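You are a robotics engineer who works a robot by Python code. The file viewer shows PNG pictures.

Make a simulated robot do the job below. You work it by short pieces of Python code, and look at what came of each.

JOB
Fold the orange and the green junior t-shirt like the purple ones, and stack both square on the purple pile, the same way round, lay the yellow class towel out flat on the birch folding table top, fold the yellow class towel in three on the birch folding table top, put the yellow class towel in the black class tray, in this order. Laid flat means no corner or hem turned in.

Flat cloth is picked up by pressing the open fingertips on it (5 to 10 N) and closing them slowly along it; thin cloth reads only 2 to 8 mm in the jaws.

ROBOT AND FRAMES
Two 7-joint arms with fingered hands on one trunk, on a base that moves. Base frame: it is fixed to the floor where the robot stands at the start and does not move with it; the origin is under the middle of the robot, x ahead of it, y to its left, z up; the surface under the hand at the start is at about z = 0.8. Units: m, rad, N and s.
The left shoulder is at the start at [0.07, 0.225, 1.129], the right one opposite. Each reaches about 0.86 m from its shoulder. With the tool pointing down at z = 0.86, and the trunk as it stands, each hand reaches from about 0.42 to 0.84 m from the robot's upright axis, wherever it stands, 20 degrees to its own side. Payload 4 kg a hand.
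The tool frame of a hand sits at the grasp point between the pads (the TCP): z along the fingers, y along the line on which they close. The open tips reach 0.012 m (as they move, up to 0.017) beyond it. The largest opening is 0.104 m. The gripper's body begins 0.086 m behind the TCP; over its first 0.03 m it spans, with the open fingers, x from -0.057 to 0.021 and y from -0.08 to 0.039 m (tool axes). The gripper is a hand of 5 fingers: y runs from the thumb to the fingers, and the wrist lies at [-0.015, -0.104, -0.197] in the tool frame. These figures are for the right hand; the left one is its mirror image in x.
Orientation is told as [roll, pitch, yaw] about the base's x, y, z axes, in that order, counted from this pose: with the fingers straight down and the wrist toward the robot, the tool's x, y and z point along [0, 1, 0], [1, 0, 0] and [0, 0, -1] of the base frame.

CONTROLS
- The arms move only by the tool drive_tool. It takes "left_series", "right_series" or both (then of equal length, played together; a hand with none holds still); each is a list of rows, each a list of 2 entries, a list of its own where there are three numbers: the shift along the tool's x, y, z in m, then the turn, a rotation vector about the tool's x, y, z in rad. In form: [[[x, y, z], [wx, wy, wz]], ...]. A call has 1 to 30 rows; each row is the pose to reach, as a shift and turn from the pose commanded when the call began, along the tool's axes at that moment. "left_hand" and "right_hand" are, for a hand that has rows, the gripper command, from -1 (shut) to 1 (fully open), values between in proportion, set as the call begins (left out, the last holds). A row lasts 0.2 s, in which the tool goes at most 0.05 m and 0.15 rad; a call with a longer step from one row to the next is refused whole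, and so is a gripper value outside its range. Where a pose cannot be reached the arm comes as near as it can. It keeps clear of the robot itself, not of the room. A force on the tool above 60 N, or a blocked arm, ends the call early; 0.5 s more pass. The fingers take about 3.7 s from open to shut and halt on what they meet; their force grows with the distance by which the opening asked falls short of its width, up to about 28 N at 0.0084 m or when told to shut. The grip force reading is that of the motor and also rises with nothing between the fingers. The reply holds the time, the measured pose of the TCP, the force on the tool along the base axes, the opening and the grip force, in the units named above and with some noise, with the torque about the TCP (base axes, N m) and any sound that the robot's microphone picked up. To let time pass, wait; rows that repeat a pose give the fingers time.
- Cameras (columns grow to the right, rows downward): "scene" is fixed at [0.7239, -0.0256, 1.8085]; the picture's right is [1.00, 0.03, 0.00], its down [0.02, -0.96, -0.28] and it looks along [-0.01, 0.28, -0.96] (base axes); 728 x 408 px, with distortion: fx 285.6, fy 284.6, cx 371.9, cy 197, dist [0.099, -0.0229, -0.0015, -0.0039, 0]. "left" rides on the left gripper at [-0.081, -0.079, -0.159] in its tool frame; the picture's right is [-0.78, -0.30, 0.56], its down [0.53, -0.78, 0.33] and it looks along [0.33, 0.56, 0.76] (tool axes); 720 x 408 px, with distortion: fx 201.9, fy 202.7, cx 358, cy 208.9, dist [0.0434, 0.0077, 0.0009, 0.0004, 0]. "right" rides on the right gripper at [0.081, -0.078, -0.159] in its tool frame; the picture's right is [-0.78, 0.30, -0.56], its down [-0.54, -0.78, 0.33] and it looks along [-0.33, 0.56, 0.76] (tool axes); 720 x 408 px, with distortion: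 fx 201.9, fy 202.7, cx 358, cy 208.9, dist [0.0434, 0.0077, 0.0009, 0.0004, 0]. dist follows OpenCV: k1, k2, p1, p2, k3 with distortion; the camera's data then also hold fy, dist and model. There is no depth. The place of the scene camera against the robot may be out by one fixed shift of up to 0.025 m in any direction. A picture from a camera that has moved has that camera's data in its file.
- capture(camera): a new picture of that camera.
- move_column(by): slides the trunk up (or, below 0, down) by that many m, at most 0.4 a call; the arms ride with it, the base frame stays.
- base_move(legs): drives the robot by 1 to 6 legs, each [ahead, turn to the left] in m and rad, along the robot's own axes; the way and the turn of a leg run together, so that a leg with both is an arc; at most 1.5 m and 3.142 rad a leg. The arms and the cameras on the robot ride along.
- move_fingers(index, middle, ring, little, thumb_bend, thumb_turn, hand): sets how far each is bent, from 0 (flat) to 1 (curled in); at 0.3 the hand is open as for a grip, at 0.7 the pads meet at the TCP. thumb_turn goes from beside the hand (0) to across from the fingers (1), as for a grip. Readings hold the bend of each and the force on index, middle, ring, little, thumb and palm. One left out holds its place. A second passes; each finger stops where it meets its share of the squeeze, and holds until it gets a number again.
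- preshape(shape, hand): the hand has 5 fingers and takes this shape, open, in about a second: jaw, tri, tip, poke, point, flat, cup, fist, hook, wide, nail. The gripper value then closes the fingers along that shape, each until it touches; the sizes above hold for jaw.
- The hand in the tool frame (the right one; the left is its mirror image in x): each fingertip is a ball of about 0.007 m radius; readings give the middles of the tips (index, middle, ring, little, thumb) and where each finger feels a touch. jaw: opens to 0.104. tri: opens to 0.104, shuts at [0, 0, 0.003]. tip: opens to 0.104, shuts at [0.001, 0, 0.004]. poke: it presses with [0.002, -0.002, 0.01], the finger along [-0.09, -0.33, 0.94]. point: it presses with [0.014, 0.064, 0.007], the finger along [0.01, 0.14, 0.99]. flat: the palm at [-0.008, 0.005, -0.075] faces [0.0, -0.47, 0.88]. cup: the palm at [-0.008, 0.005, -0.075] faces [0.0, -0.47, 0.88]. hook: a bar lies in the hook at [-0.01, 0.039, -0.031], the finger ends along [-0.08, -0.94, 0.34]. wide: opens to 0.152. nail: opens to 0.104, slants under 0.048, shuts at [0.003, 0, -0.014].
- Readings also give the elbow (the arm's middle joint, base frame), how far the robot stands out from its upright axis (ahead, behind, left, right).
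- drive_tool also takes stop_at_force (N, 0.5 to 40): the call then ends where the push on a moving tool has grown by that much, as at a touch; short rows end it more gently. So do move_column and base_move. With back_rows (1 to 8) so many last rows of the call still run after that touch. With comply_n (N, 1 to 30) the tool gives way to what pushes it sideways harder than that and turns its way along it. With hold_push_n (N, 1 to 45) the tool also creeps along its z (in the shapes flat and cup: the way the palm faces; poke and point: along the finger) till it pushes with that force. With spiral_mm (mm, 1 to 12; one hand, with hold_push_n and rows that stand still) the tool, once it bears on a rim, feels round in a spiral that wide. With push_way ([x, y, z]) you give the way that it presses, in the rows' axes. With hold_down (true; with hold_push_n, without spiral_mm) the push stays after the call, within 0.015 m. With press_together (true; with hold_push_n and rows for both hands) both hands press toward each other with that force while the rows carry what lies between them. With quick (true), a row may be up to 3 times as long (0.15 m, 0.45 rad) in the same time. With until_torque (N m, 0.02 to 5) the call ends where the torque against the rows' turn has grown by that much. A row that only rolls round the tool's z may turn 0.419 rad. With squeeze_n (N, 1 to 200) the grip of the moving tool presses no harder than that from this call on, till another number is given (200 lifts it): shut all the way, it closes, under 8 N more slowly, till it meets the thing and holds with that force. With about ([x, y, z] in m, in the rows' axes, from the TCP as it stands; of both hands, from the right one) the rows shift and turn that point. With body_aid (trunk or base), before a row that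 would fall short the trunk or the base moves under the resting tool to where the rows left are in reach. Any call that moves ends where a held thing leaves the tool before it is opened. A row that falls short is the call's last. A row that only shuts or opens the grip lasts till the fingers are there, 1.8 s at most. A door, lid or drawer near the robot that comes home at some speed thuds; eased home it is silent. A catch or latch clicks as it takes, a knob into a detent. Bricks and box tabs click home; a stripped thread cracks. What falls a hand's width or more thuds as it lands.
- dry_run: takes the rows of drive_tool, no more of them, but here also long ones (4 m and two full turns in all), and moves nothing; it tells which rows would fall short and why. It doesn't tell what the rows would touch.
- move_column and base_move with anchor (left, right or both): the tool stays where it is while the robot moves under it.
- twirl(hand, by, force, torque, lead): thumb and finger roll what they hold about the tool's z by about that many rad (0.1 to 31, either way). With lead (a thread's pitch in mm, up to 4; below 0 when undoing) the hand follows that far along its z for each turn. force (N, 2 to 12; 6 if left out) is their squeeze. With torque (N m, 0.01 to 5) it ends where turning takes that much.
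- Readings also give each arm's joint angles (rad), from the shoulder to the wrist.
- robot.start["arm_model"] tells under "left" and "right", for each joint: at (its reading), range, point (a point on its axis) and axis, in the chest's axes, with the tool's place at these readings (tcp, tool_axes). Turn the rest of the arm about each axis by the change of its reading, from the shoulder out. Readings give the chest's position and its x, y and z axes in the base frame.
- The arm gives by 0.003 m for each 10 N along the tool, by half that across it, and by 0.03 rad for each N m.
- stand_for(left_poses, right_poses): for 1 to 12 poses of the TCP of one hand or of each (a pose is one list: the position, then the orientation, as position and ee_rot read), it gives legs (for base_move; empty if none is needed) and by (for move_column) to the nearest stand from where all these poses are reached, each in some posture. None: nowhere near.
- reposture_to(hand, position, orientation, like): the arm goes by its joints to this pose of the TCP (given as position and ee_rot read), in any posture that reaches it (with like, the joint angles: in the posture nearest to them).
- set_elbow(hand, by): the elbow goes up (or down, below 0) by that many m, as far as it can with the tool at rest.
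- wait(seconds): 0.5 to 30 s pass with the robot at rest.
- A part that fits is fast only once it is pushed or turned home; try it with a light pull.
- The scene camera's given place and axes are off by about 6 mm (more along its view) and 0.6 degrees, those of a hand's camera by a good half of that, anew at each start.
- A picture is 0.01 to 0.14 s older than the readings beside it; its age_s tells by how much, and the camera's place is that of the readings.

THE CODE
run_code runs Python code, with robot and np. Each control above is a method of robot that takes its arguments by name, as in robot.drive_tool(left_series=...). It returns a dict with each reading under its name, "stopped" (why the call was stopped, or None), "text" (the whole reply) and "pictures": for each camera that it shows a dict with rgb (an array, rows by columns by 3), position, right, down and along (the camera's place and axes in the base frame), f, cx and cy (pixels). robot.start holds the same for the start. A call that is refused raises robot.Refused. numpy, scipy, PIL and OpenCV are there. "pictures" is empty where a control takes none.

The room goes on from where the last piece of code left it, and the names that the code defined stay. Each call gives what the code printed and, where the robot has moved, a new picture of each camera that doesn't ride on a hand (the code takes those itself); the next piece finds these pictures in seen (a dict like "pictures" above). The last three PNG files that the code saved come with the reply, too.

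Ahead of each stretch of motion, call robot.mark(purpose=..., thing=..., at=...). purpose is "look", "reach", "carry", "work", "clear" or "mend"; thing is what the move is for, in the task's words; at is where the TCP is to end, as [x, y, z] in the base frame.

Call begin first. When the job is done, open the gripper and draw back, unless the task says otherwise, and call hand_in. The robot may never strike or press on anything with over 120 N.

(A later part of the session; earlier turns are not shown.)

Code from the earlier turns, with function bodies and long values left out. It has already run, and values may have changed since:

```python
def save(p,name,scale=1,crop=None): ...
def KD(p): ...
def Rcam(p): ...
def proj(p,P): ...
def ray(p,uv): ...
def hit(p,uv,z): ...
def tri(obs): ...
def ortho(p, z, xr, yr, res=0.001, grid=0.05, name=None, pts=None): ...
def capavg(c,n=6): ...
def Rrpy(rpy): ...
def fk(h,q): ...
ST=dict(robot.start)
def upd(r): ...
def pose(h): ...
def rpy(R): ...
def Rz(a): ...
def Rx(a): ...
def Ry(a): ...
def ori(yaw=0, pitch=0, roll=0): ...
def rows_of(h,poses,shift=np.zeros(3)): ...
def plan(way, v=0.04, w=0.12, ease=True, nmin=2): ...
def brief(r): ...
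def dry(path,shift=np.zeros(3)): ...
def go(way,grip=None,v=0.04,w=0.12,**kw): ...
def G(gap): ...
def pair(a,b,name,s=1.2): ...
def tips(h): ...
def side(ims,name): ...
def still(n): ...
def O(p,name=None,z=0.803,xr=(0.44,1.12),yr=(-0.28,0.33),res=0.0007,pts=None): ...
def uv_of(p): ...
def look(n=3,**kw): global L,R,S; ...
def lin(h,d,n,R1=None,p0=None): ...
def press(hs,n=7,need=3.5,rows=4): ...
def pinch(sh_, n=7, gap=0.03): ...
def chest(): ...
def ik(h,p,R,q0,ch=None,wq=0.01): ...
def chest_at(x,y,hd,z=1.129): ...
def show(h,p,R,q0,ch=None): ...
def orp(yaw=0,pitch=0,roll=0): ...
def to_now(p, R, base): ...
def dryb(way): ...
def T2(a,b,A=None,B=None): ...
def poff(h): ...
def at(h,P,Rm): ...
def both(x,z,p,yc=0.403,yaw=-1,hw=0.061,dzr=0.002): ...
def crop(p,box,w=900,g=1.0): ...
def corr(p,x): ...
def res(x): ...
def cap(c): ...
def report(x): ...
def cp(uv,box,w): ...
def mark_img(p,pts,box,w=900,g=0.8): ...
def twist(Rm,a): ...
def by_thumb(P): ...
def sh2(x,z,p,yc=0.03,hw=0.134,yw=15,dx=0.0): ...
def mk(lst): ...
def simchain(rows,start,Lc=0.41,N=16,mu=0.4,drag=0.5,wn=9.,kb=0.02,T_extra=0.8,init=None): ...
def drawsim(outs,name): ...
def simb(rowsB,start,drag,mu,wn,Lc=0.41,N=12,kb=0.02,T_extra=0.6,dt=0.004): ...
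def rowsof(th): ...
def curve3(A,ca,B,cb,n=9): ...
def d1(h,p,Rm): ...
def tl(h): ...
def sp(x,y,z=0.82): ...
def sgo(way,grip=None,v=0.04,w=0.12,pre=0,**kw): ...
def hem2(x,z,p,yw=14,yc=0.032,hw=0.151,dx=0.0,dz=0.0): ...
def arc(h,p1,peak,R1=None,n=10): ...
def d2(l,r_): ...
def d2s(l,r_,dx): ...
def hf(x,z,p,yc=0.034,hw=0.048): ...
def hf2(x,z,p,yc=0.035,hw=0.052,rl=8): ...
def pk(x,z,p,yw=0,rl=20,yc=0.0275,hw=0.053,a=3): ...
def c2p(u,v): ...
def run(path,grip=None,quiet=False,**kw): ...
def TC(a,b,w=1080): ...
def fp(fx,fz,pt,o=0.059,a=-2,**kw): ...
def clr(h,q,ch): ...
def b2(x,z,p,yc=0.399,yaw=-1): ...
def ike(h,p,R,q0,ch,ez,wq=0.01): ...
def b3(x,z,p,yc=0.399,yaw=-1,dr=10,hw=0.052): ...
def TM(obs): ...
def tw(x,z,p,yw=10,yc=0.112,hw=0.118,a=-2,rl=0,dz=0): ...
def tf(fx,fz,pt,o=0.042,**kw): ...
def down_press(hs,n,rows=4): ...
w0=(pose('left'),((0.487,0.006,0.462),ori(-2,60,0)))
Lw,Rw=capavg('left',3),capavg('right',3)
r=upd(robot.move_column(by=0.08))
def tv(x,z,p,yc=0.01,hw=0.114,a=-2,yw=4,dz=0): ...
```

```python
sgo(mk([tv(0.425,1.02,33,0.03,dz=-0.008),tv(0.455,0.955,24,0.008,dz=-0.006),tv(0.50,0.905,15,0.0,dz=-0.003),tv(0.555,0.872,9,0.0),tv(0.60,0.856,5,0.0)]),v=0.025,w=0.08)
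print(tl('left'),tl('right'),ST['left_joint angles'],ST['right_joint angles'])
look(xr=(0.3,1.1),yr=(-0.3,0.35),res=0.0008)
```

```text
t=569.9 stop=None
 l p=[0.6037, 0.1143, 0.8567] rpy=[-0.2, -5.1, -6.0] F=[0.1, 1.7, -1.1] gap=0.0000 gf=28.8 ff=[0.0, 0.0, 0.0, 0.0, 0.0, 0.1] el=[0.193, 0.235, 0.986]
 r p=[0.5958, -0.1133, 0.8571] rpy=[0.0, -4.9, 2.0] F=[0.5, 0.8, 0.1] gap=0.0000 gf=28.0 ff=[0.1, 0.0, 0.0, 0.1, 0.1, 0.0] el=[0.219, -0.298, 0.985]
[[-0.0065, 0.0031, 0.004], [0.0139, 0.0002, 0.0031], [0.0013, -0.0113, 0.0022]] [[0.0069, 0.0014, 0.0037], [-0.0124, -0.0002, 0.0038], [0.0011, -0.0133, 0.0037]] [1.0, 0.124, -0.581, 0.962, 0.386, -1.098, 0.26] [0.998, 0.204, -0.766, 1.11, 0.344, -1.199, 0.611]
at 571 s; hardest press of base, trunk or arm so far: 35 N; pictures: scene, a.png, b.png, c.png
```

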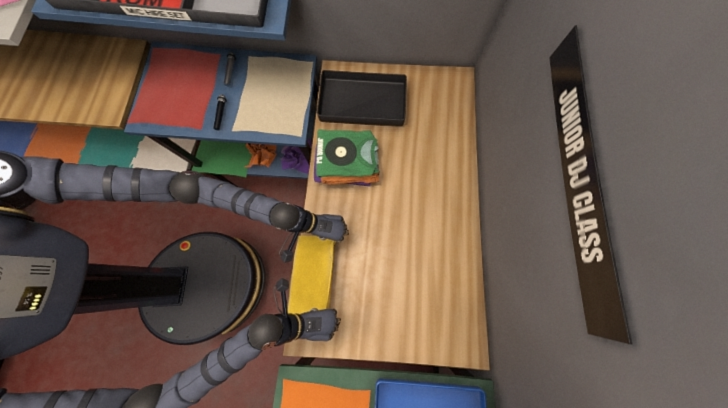

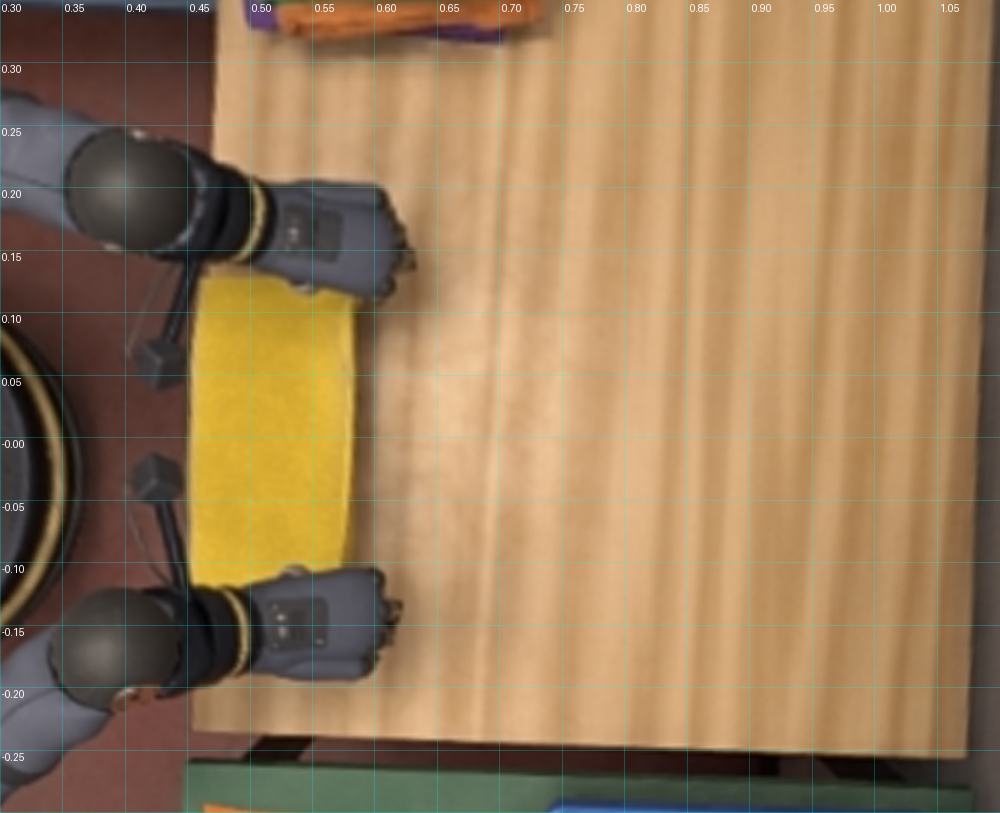

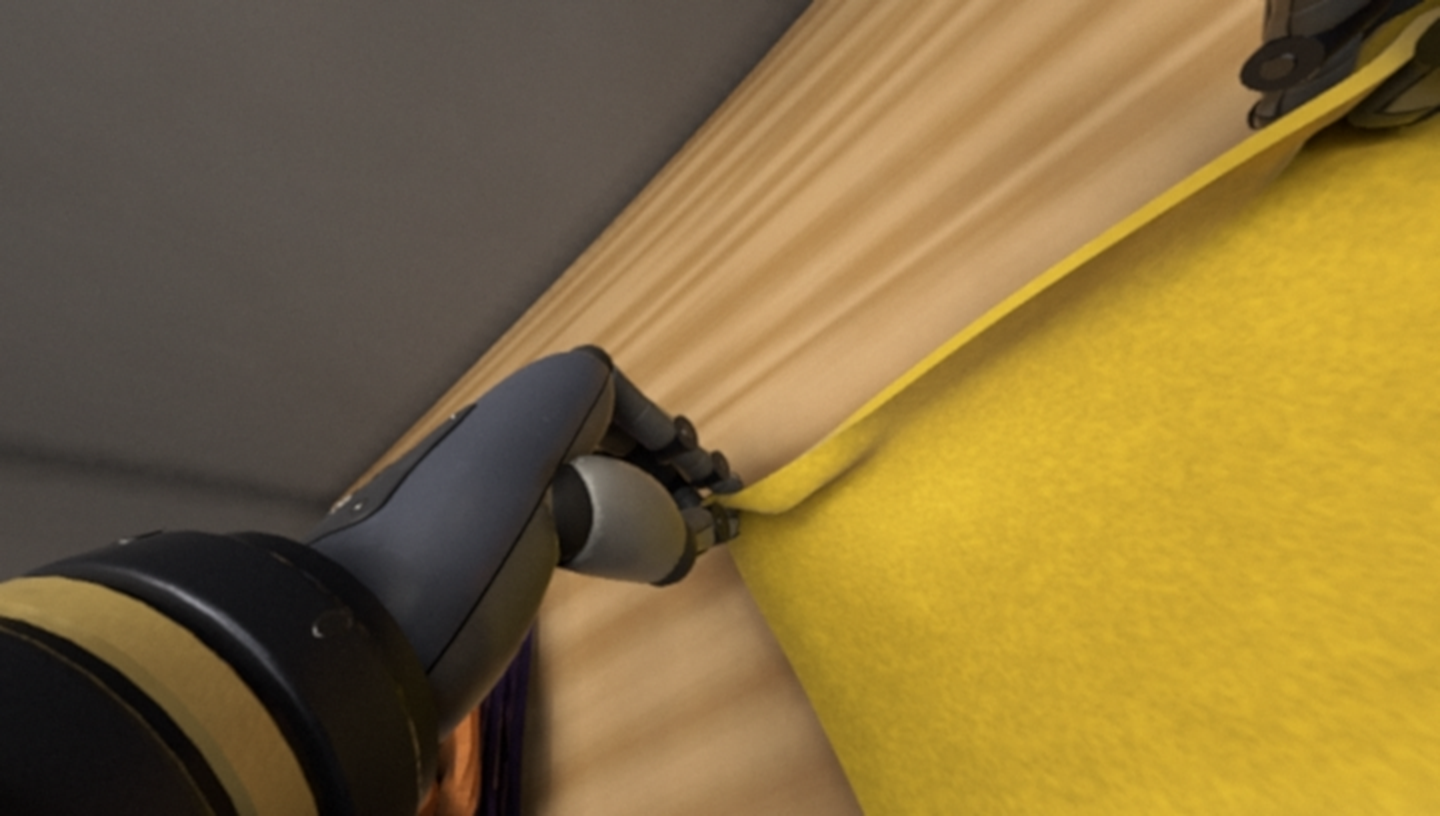

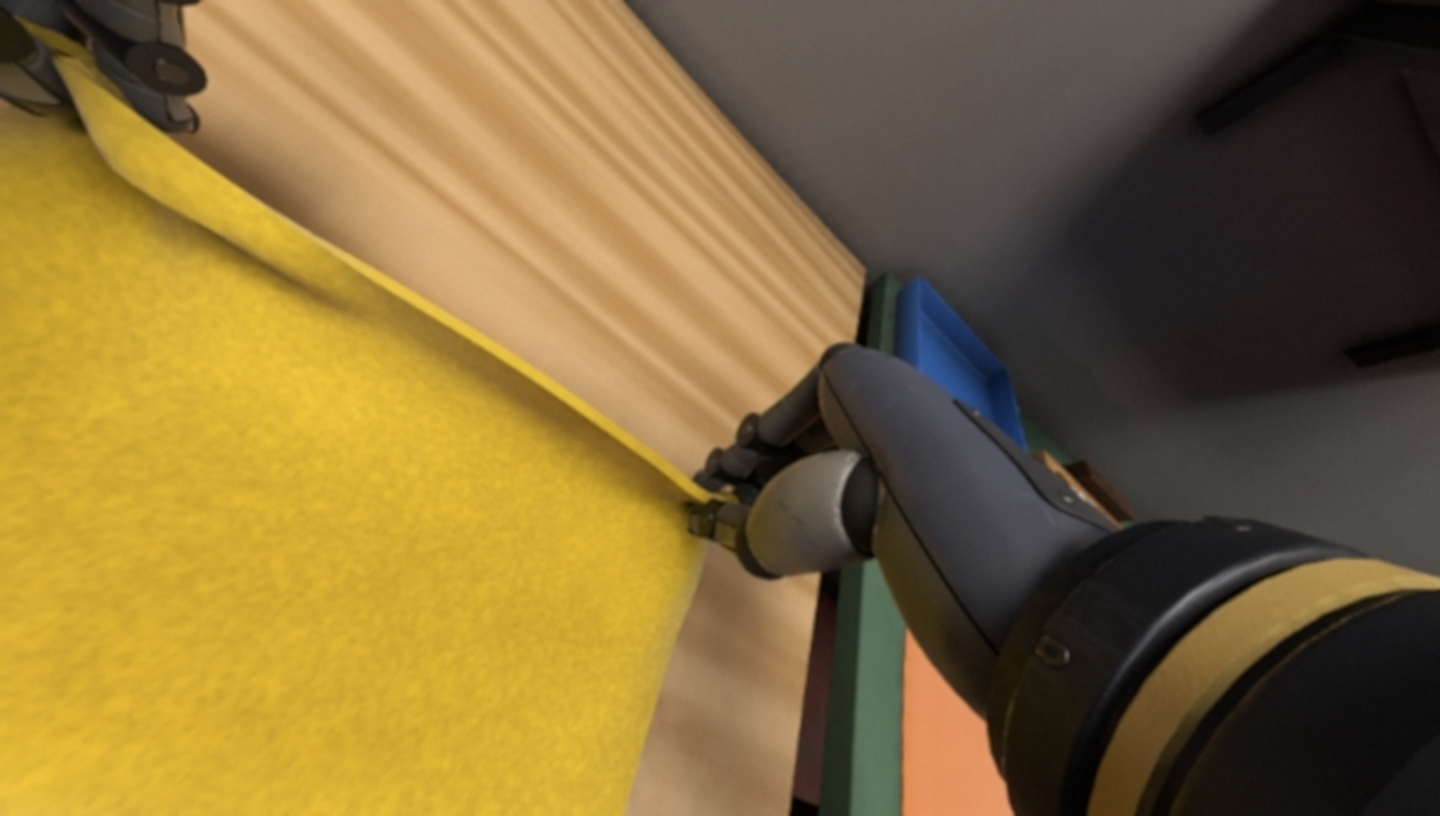

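```python
robot.mark(purpose='carry',thing='yellow class towel',at=[0.885,0.015,0.856])
r=upd(robot.base_move(legs=[[0.285,0]]));brief(r);print(ST['robot x, y, heading'])
look(xr=(0.3,1.1),yr=(-0.3,0.35),res=0.0008)
```

```text
t=573.5 stop=None
 l p=[0.8932, 0.128, 0.8558] rpy=[-0.1, -5.2, -6.1] F=[0.2, 3.5, 0.3] gap=0.0000 gf=28.3 ff=[0.0, 0.0, 0.1, 0.0, 0.0, 0.0] el=[0.482, 0.25, 0.985]
 r p=[0.8845, -0.0997, 0.8563] rpy=[0.0, -5.0, 1.8] F=[0.8, 0.7, 0.8] gap=0.0000 gf=28.2 ff=[0.1, 0.0, 0.0, 0.1, 0.0, 0.0] el=[0.507, -0.284, 0.985]
[0.1415, -0.022, 0.051]
at 573 s; hardest press of base, trunk or arm so far: 35 N; pictures: scene, a.png, b.png, c.png
```

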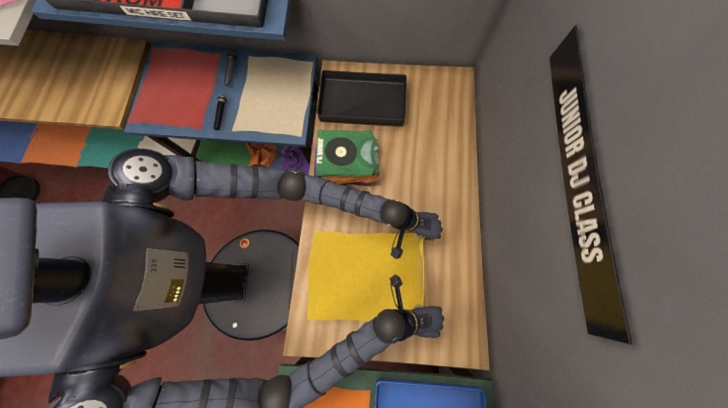

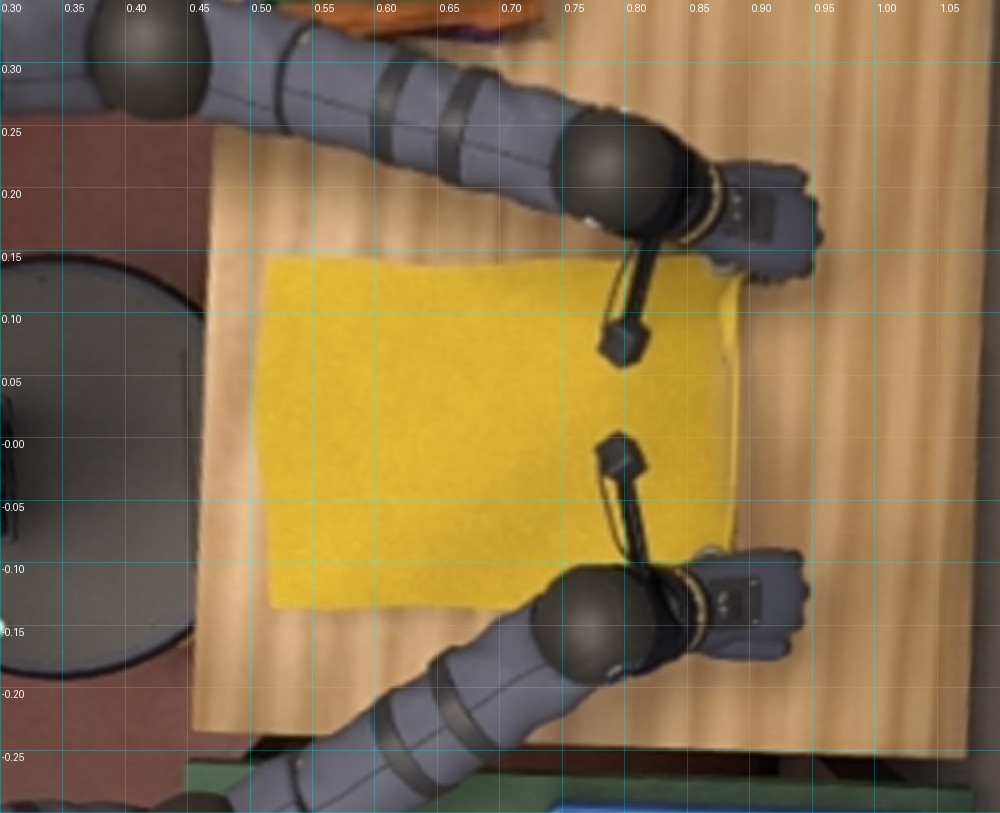

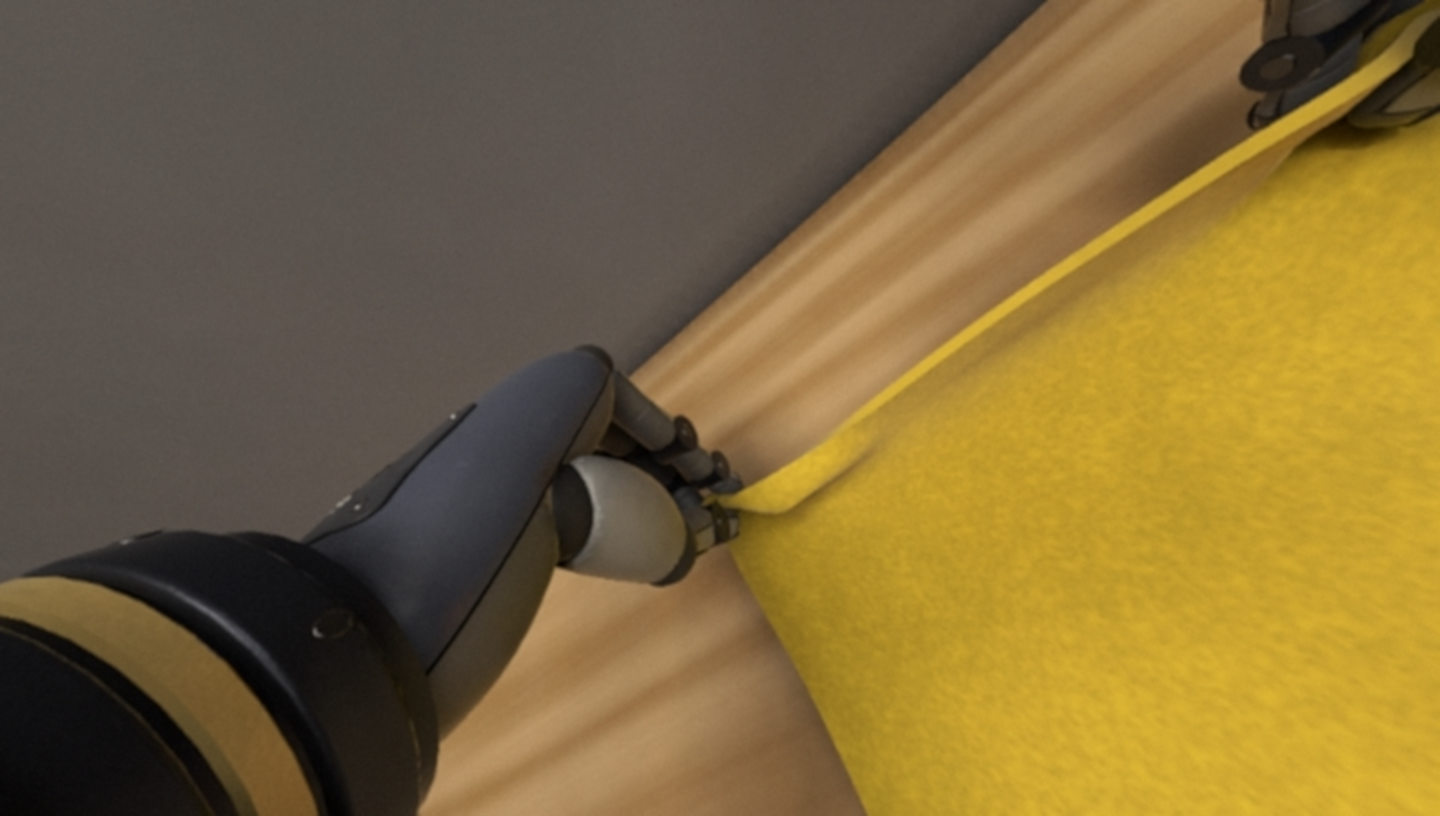

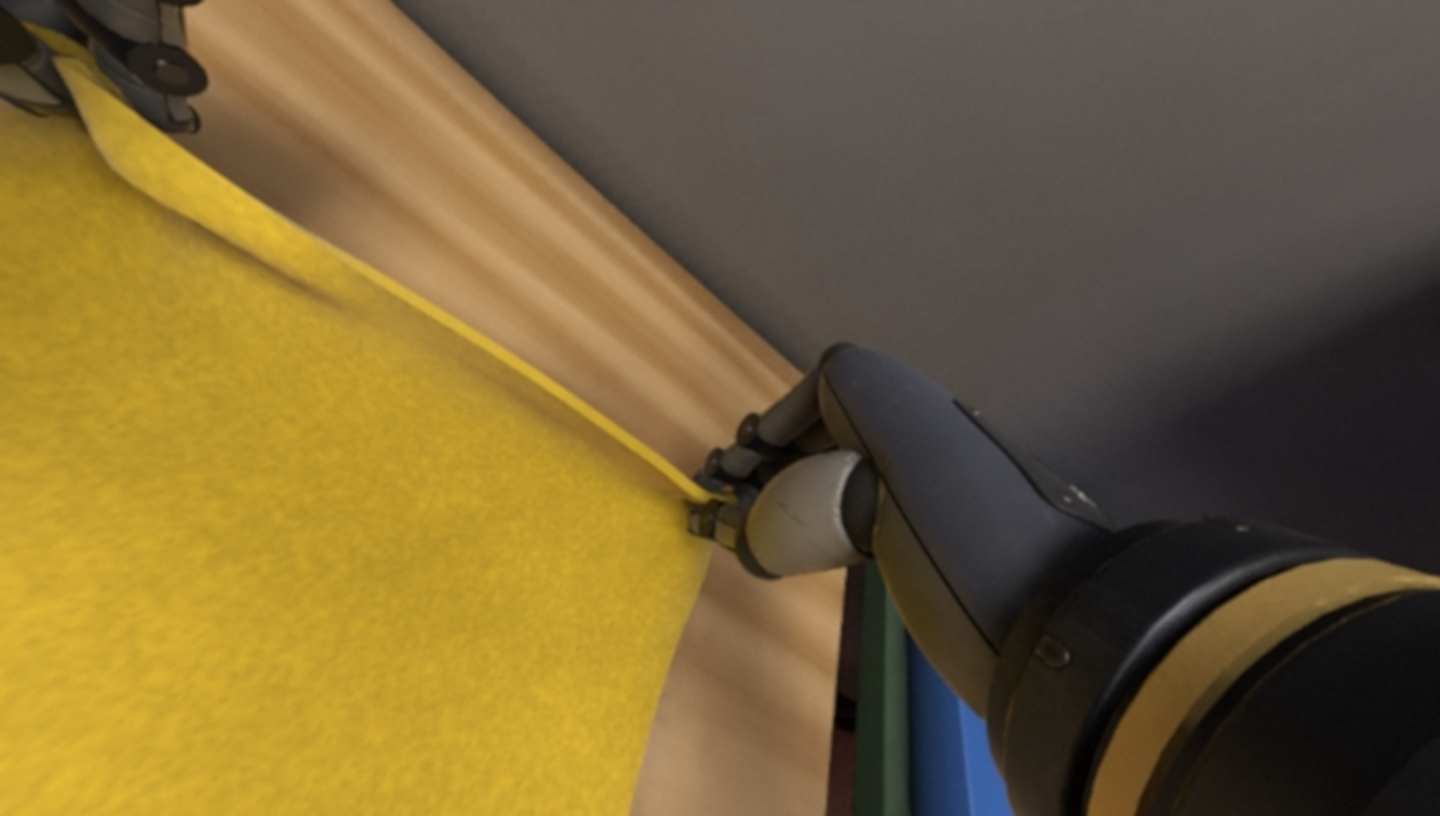

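```python
robot.mark(purpose='carry',thing='yellow class towel',at=[0.915,0.014,0.822])
def tv(x,z,p,yc=0.0135,hw=0.115,a=-1.5,yw=4,dz=0): return tw(x,z,p,yw,yc,hw,a,0,dz)
p1=plan(mk([tv(0.90,0.838,6),tv(0.906,0.823,6)]),0.012,0.05)
p2=mk([tv(0.906+0.022*min(1,(i+1)/7),0.823,6) for i in range(8)])
t=dry({h:p1[h]+p2[h] for h in p1});print(t[:300]);assert t.startswith('every')
run(p1,quiet=True)
robot.mark(purpose='clear',thing='yellow class towel',at=[0.928,0.014,0.823])
run(p2,grip={'left':G(0.04),'right':G(0.04)})
print(np.round(tips('left'),3)[[0,4]],np.round(tips('right'),3)[[0,4]])
look(xr=(0.45,1.1),yr=(-0.25,0.25),res=0.0007)
```

```text
every row is in reach
left fingertips at the last pose, as now bent (base frame): [[0.933, 0.122, 0.82], [0.932, 0.142, 0.821], [0.932, 0.156, 0.824], [0.935, 0.171, 0.836], [0.92, 0.131, 0.82]]
right fingertips at the last pose, as now bent (base frame): [[0.926, -0.094, 0.82], [0.925, -0.115, 0.82
t=576.7 stop=None
 l p=[0.9307, 0.129, 0.8226] rpy=[-0.1, -6.1, -5.6] F=[-1.6, 1.4, 1.3] gap=0.0395 gf=0.1 ff=[0.0, 0.0, 0.1, 0.0, 0.0, 0.1] el=[0.503, 0.214, 1.02]
 r p=[0.9254, -0.1016, 0.8224] rpy=[0.0, -6.2, 2.5] F=[-1.2, 0.5, 1.2] gap=0.0411 gf=0.0 ff=[0.0, 0.0, 0.0, 0.0, 0.1, 0.1] el=[0.518, -0.251, 1.002]
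[[0.958 0.12  0.822]
 [0.903 0.132 0.817]] [[ 0.952 -0.095  0.821]
 [ 0.898 -0.104  0.816]]
at 577 s; hardest press of base, trunk or arm so far: 35 N; pictures: scene, a.png, b.png, c.png
```

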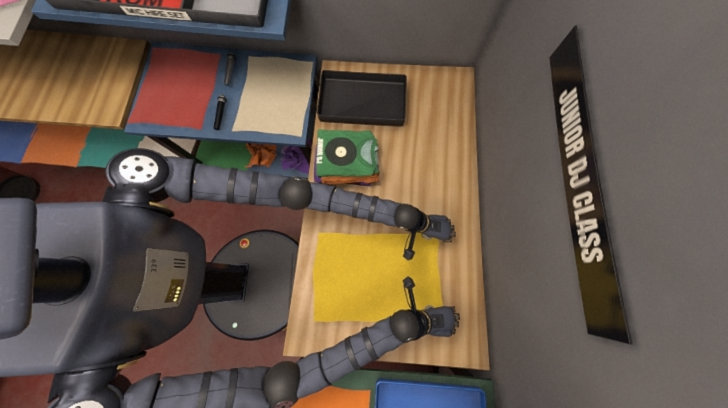

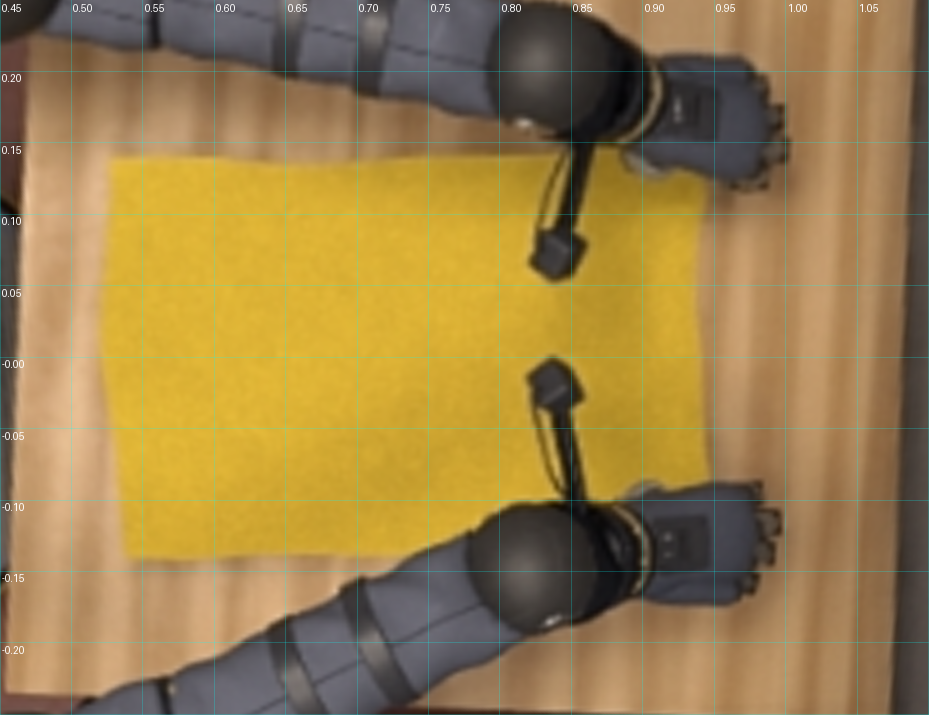

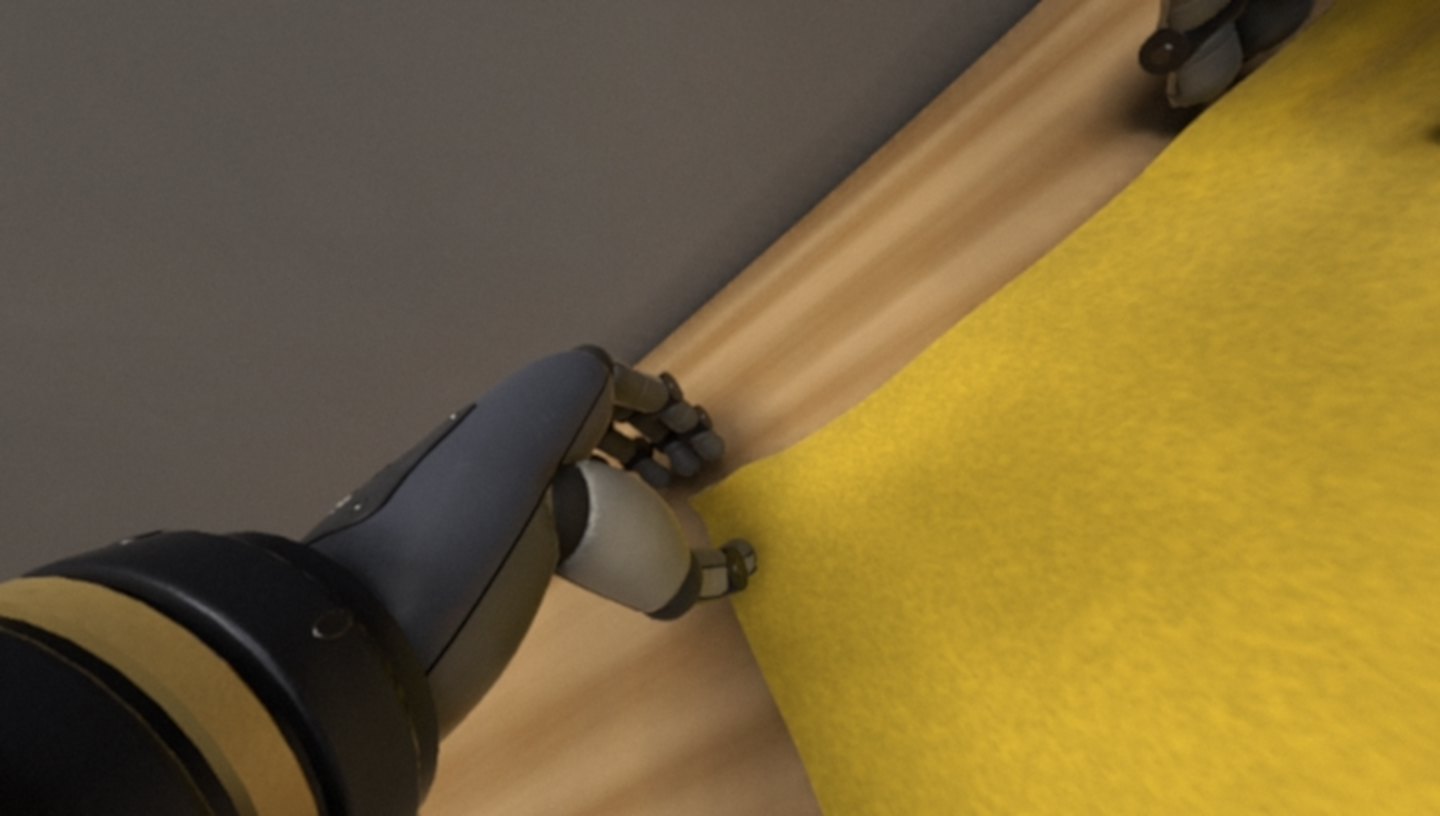

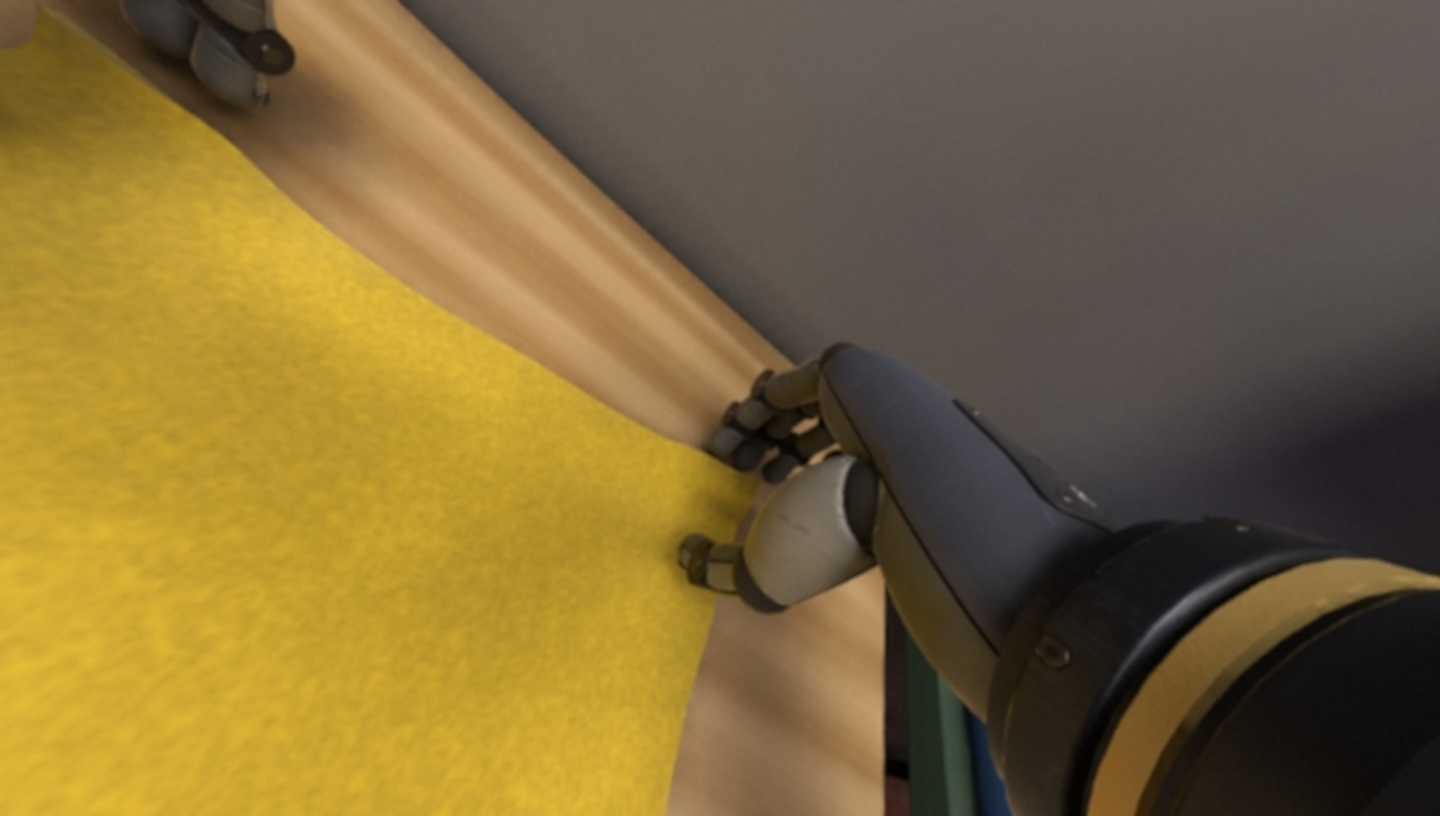

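```python
def tv(x,z,p,yc=0.002,hw=0.115,a=2,yw=8,dz=0): return tw(x,z,p,yw,yc,hw,a,0,dz)
lst=[tv(0.925,0.85,6,0.013,a=-1,yw=4),tv(0.86,0.885,4,0.01,a=0,yw=5),tv(0.65,0.885,0),tv(0.572,0.86,0)]
t=dry(plan(mk(lst+[tv(0.566,0.815,0),tv(0.584,0.815,0),tv(0.65,0.885,-10),tv(0.725,0.835,-20),tv(0.79,0.835,-10)]),0.035));print(t[:500])
if t.startswith('every'):
    robot.mark(purpose='reach',thing='yellow class towel',at=[0.572,0.002,0.86])
    sgo(mk(lst),grip={'left':G(0.036),'right':G(0.036)},v=0.035)
    look(xr=(0.45,1.1),yr=(-0.25,0.25),res=0.0007)
```

```text
every row is in reach
left fingertips at the last pose, as now bent (base frame): [[0.811, 0.108, 0.827], [0.813, 0.125, 0.827], [0.815, 0.142, 0.831], [0.822, 0.156, 0.842], [0.758, 0.12, 0.838]]
right fingertips at the last pose, as now bent (base frame): [[0.819, -0.103, 0.826], [0.822, -0.12, 0.826], [0.826, -0.136, 0.83], [0.833, -0.149, 0.843], [0.767, -0.118, 0.837]]
t=580.0 stop=None
 l p=[0.5678, 0.1149, 0.8616] rpy=[0.1, 0.0, -5.5] F=[1.9, 2.1, 0.2] gap=0.0364 gf=0.1 ff=[0.0, 0.1, 0.0, 0.0, 0.0, 0.0] el=[0.319, 0.341, 0.873]
 r p=[0.5754, -0.1127, 0.86] rpy=[-0.1, -0.2, 9.9] F=[0.1, 0.3, 0.9] gap=0.0356 gf=0.0 ff=[0.0, 0.0, 0.0, 0.0, 0.1, 0.0] el=[0.384, -0.401, 0.907]
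at 580 s; hardest press of base, trunk or arm so far: 35 N; pictures: scene, a.png, b.png, c.png
```

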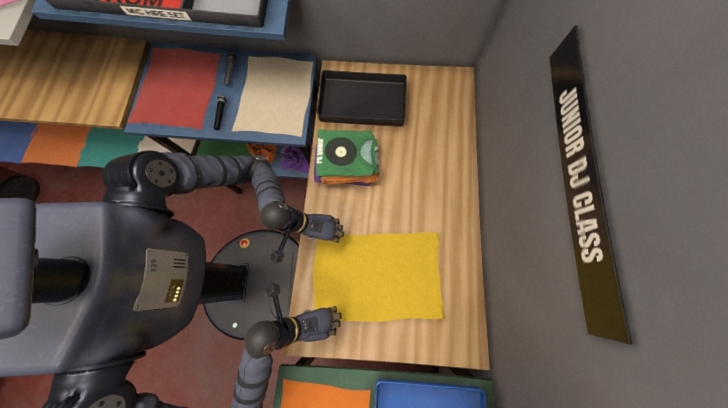

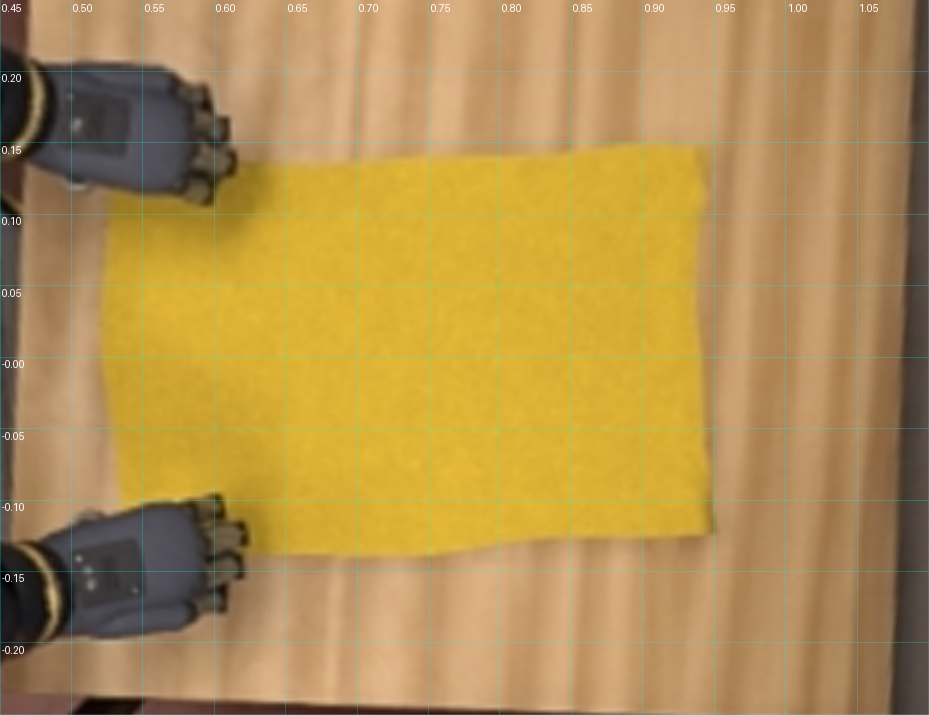

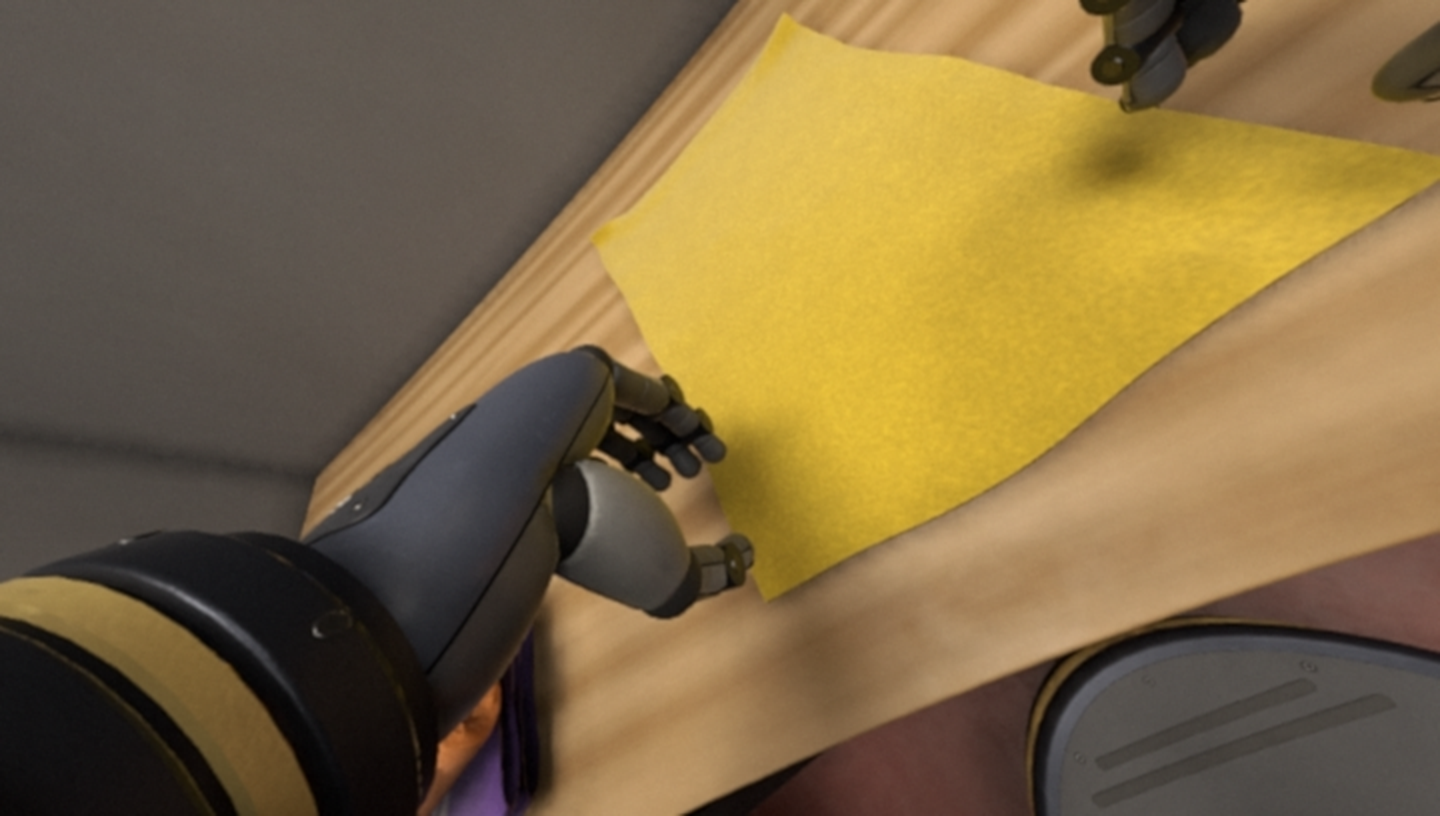

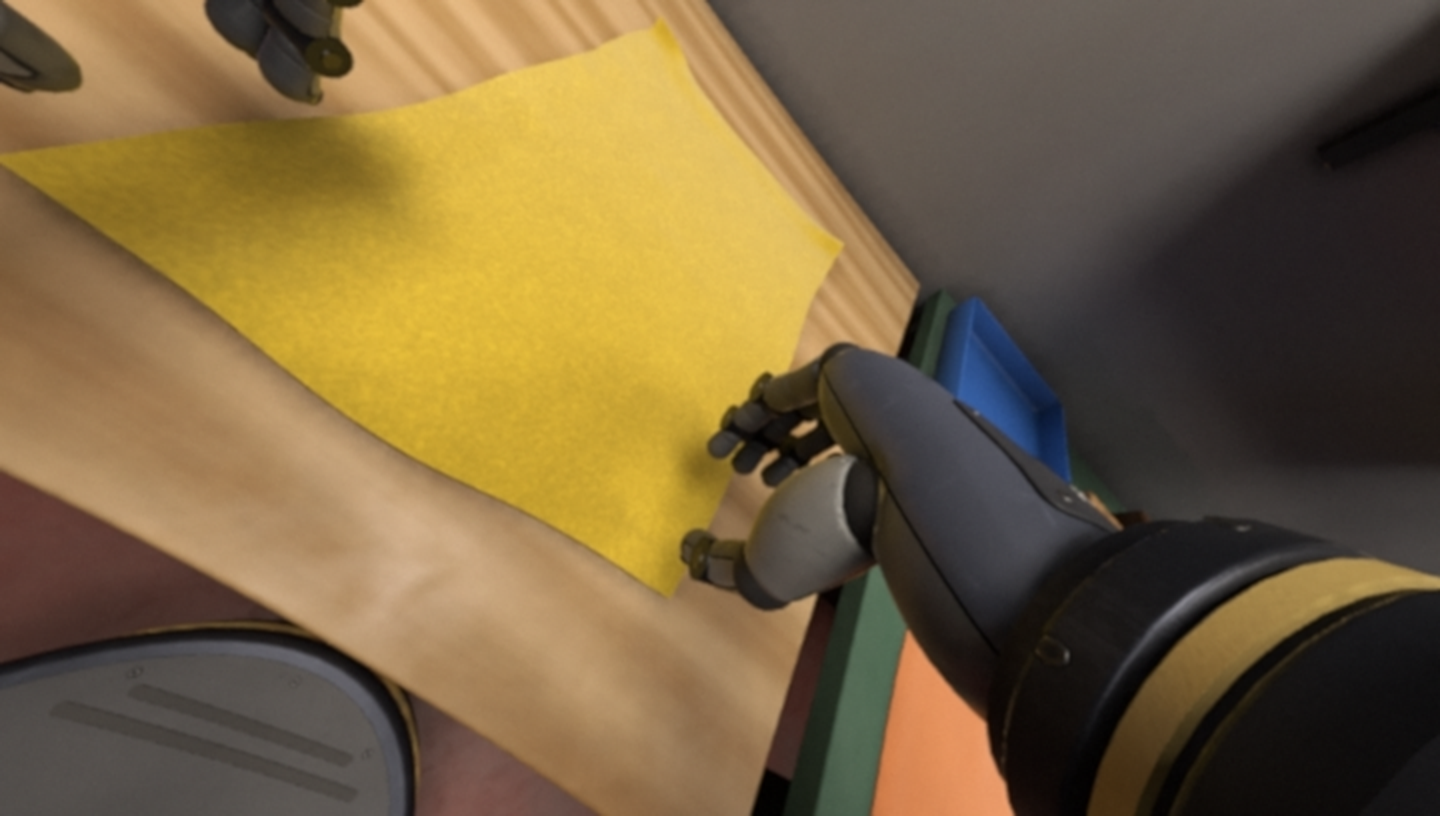

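```python
look(xr=(0.4,1.1),yr=(-0.3,0.85),res=0.001,z=0.805)
for h in ['left','right']: print(h,np.round(pose(h)[0],4),np.round(tips(h),4))
```

```text
left [0.5678 0.1149 0.8616] [[0.5915 0.1062 0.8573]
 [0.5935 0.1233 0.8577]
 [0.5965 0.1407 0.862 ]
 [0.6003 0.1555 0.8738]
 [0.5421 0.1177 0.8578]]
right [ 0.5754 -0.1127  0.86  ] [[ 0.599  -0.1022  0.8559]
 [ 0.6019 -0.1192  0.8557]
 [ 0.6056 -0.1364  0.8596]
 [ 0.6099 -0.15    0.8731]
 [ 0.5495 -0.1173  0.8574]]
at 580 s; hardest press of base, trunk or arm so far: 35 N; pictures: a.png, b.png, c.png
```

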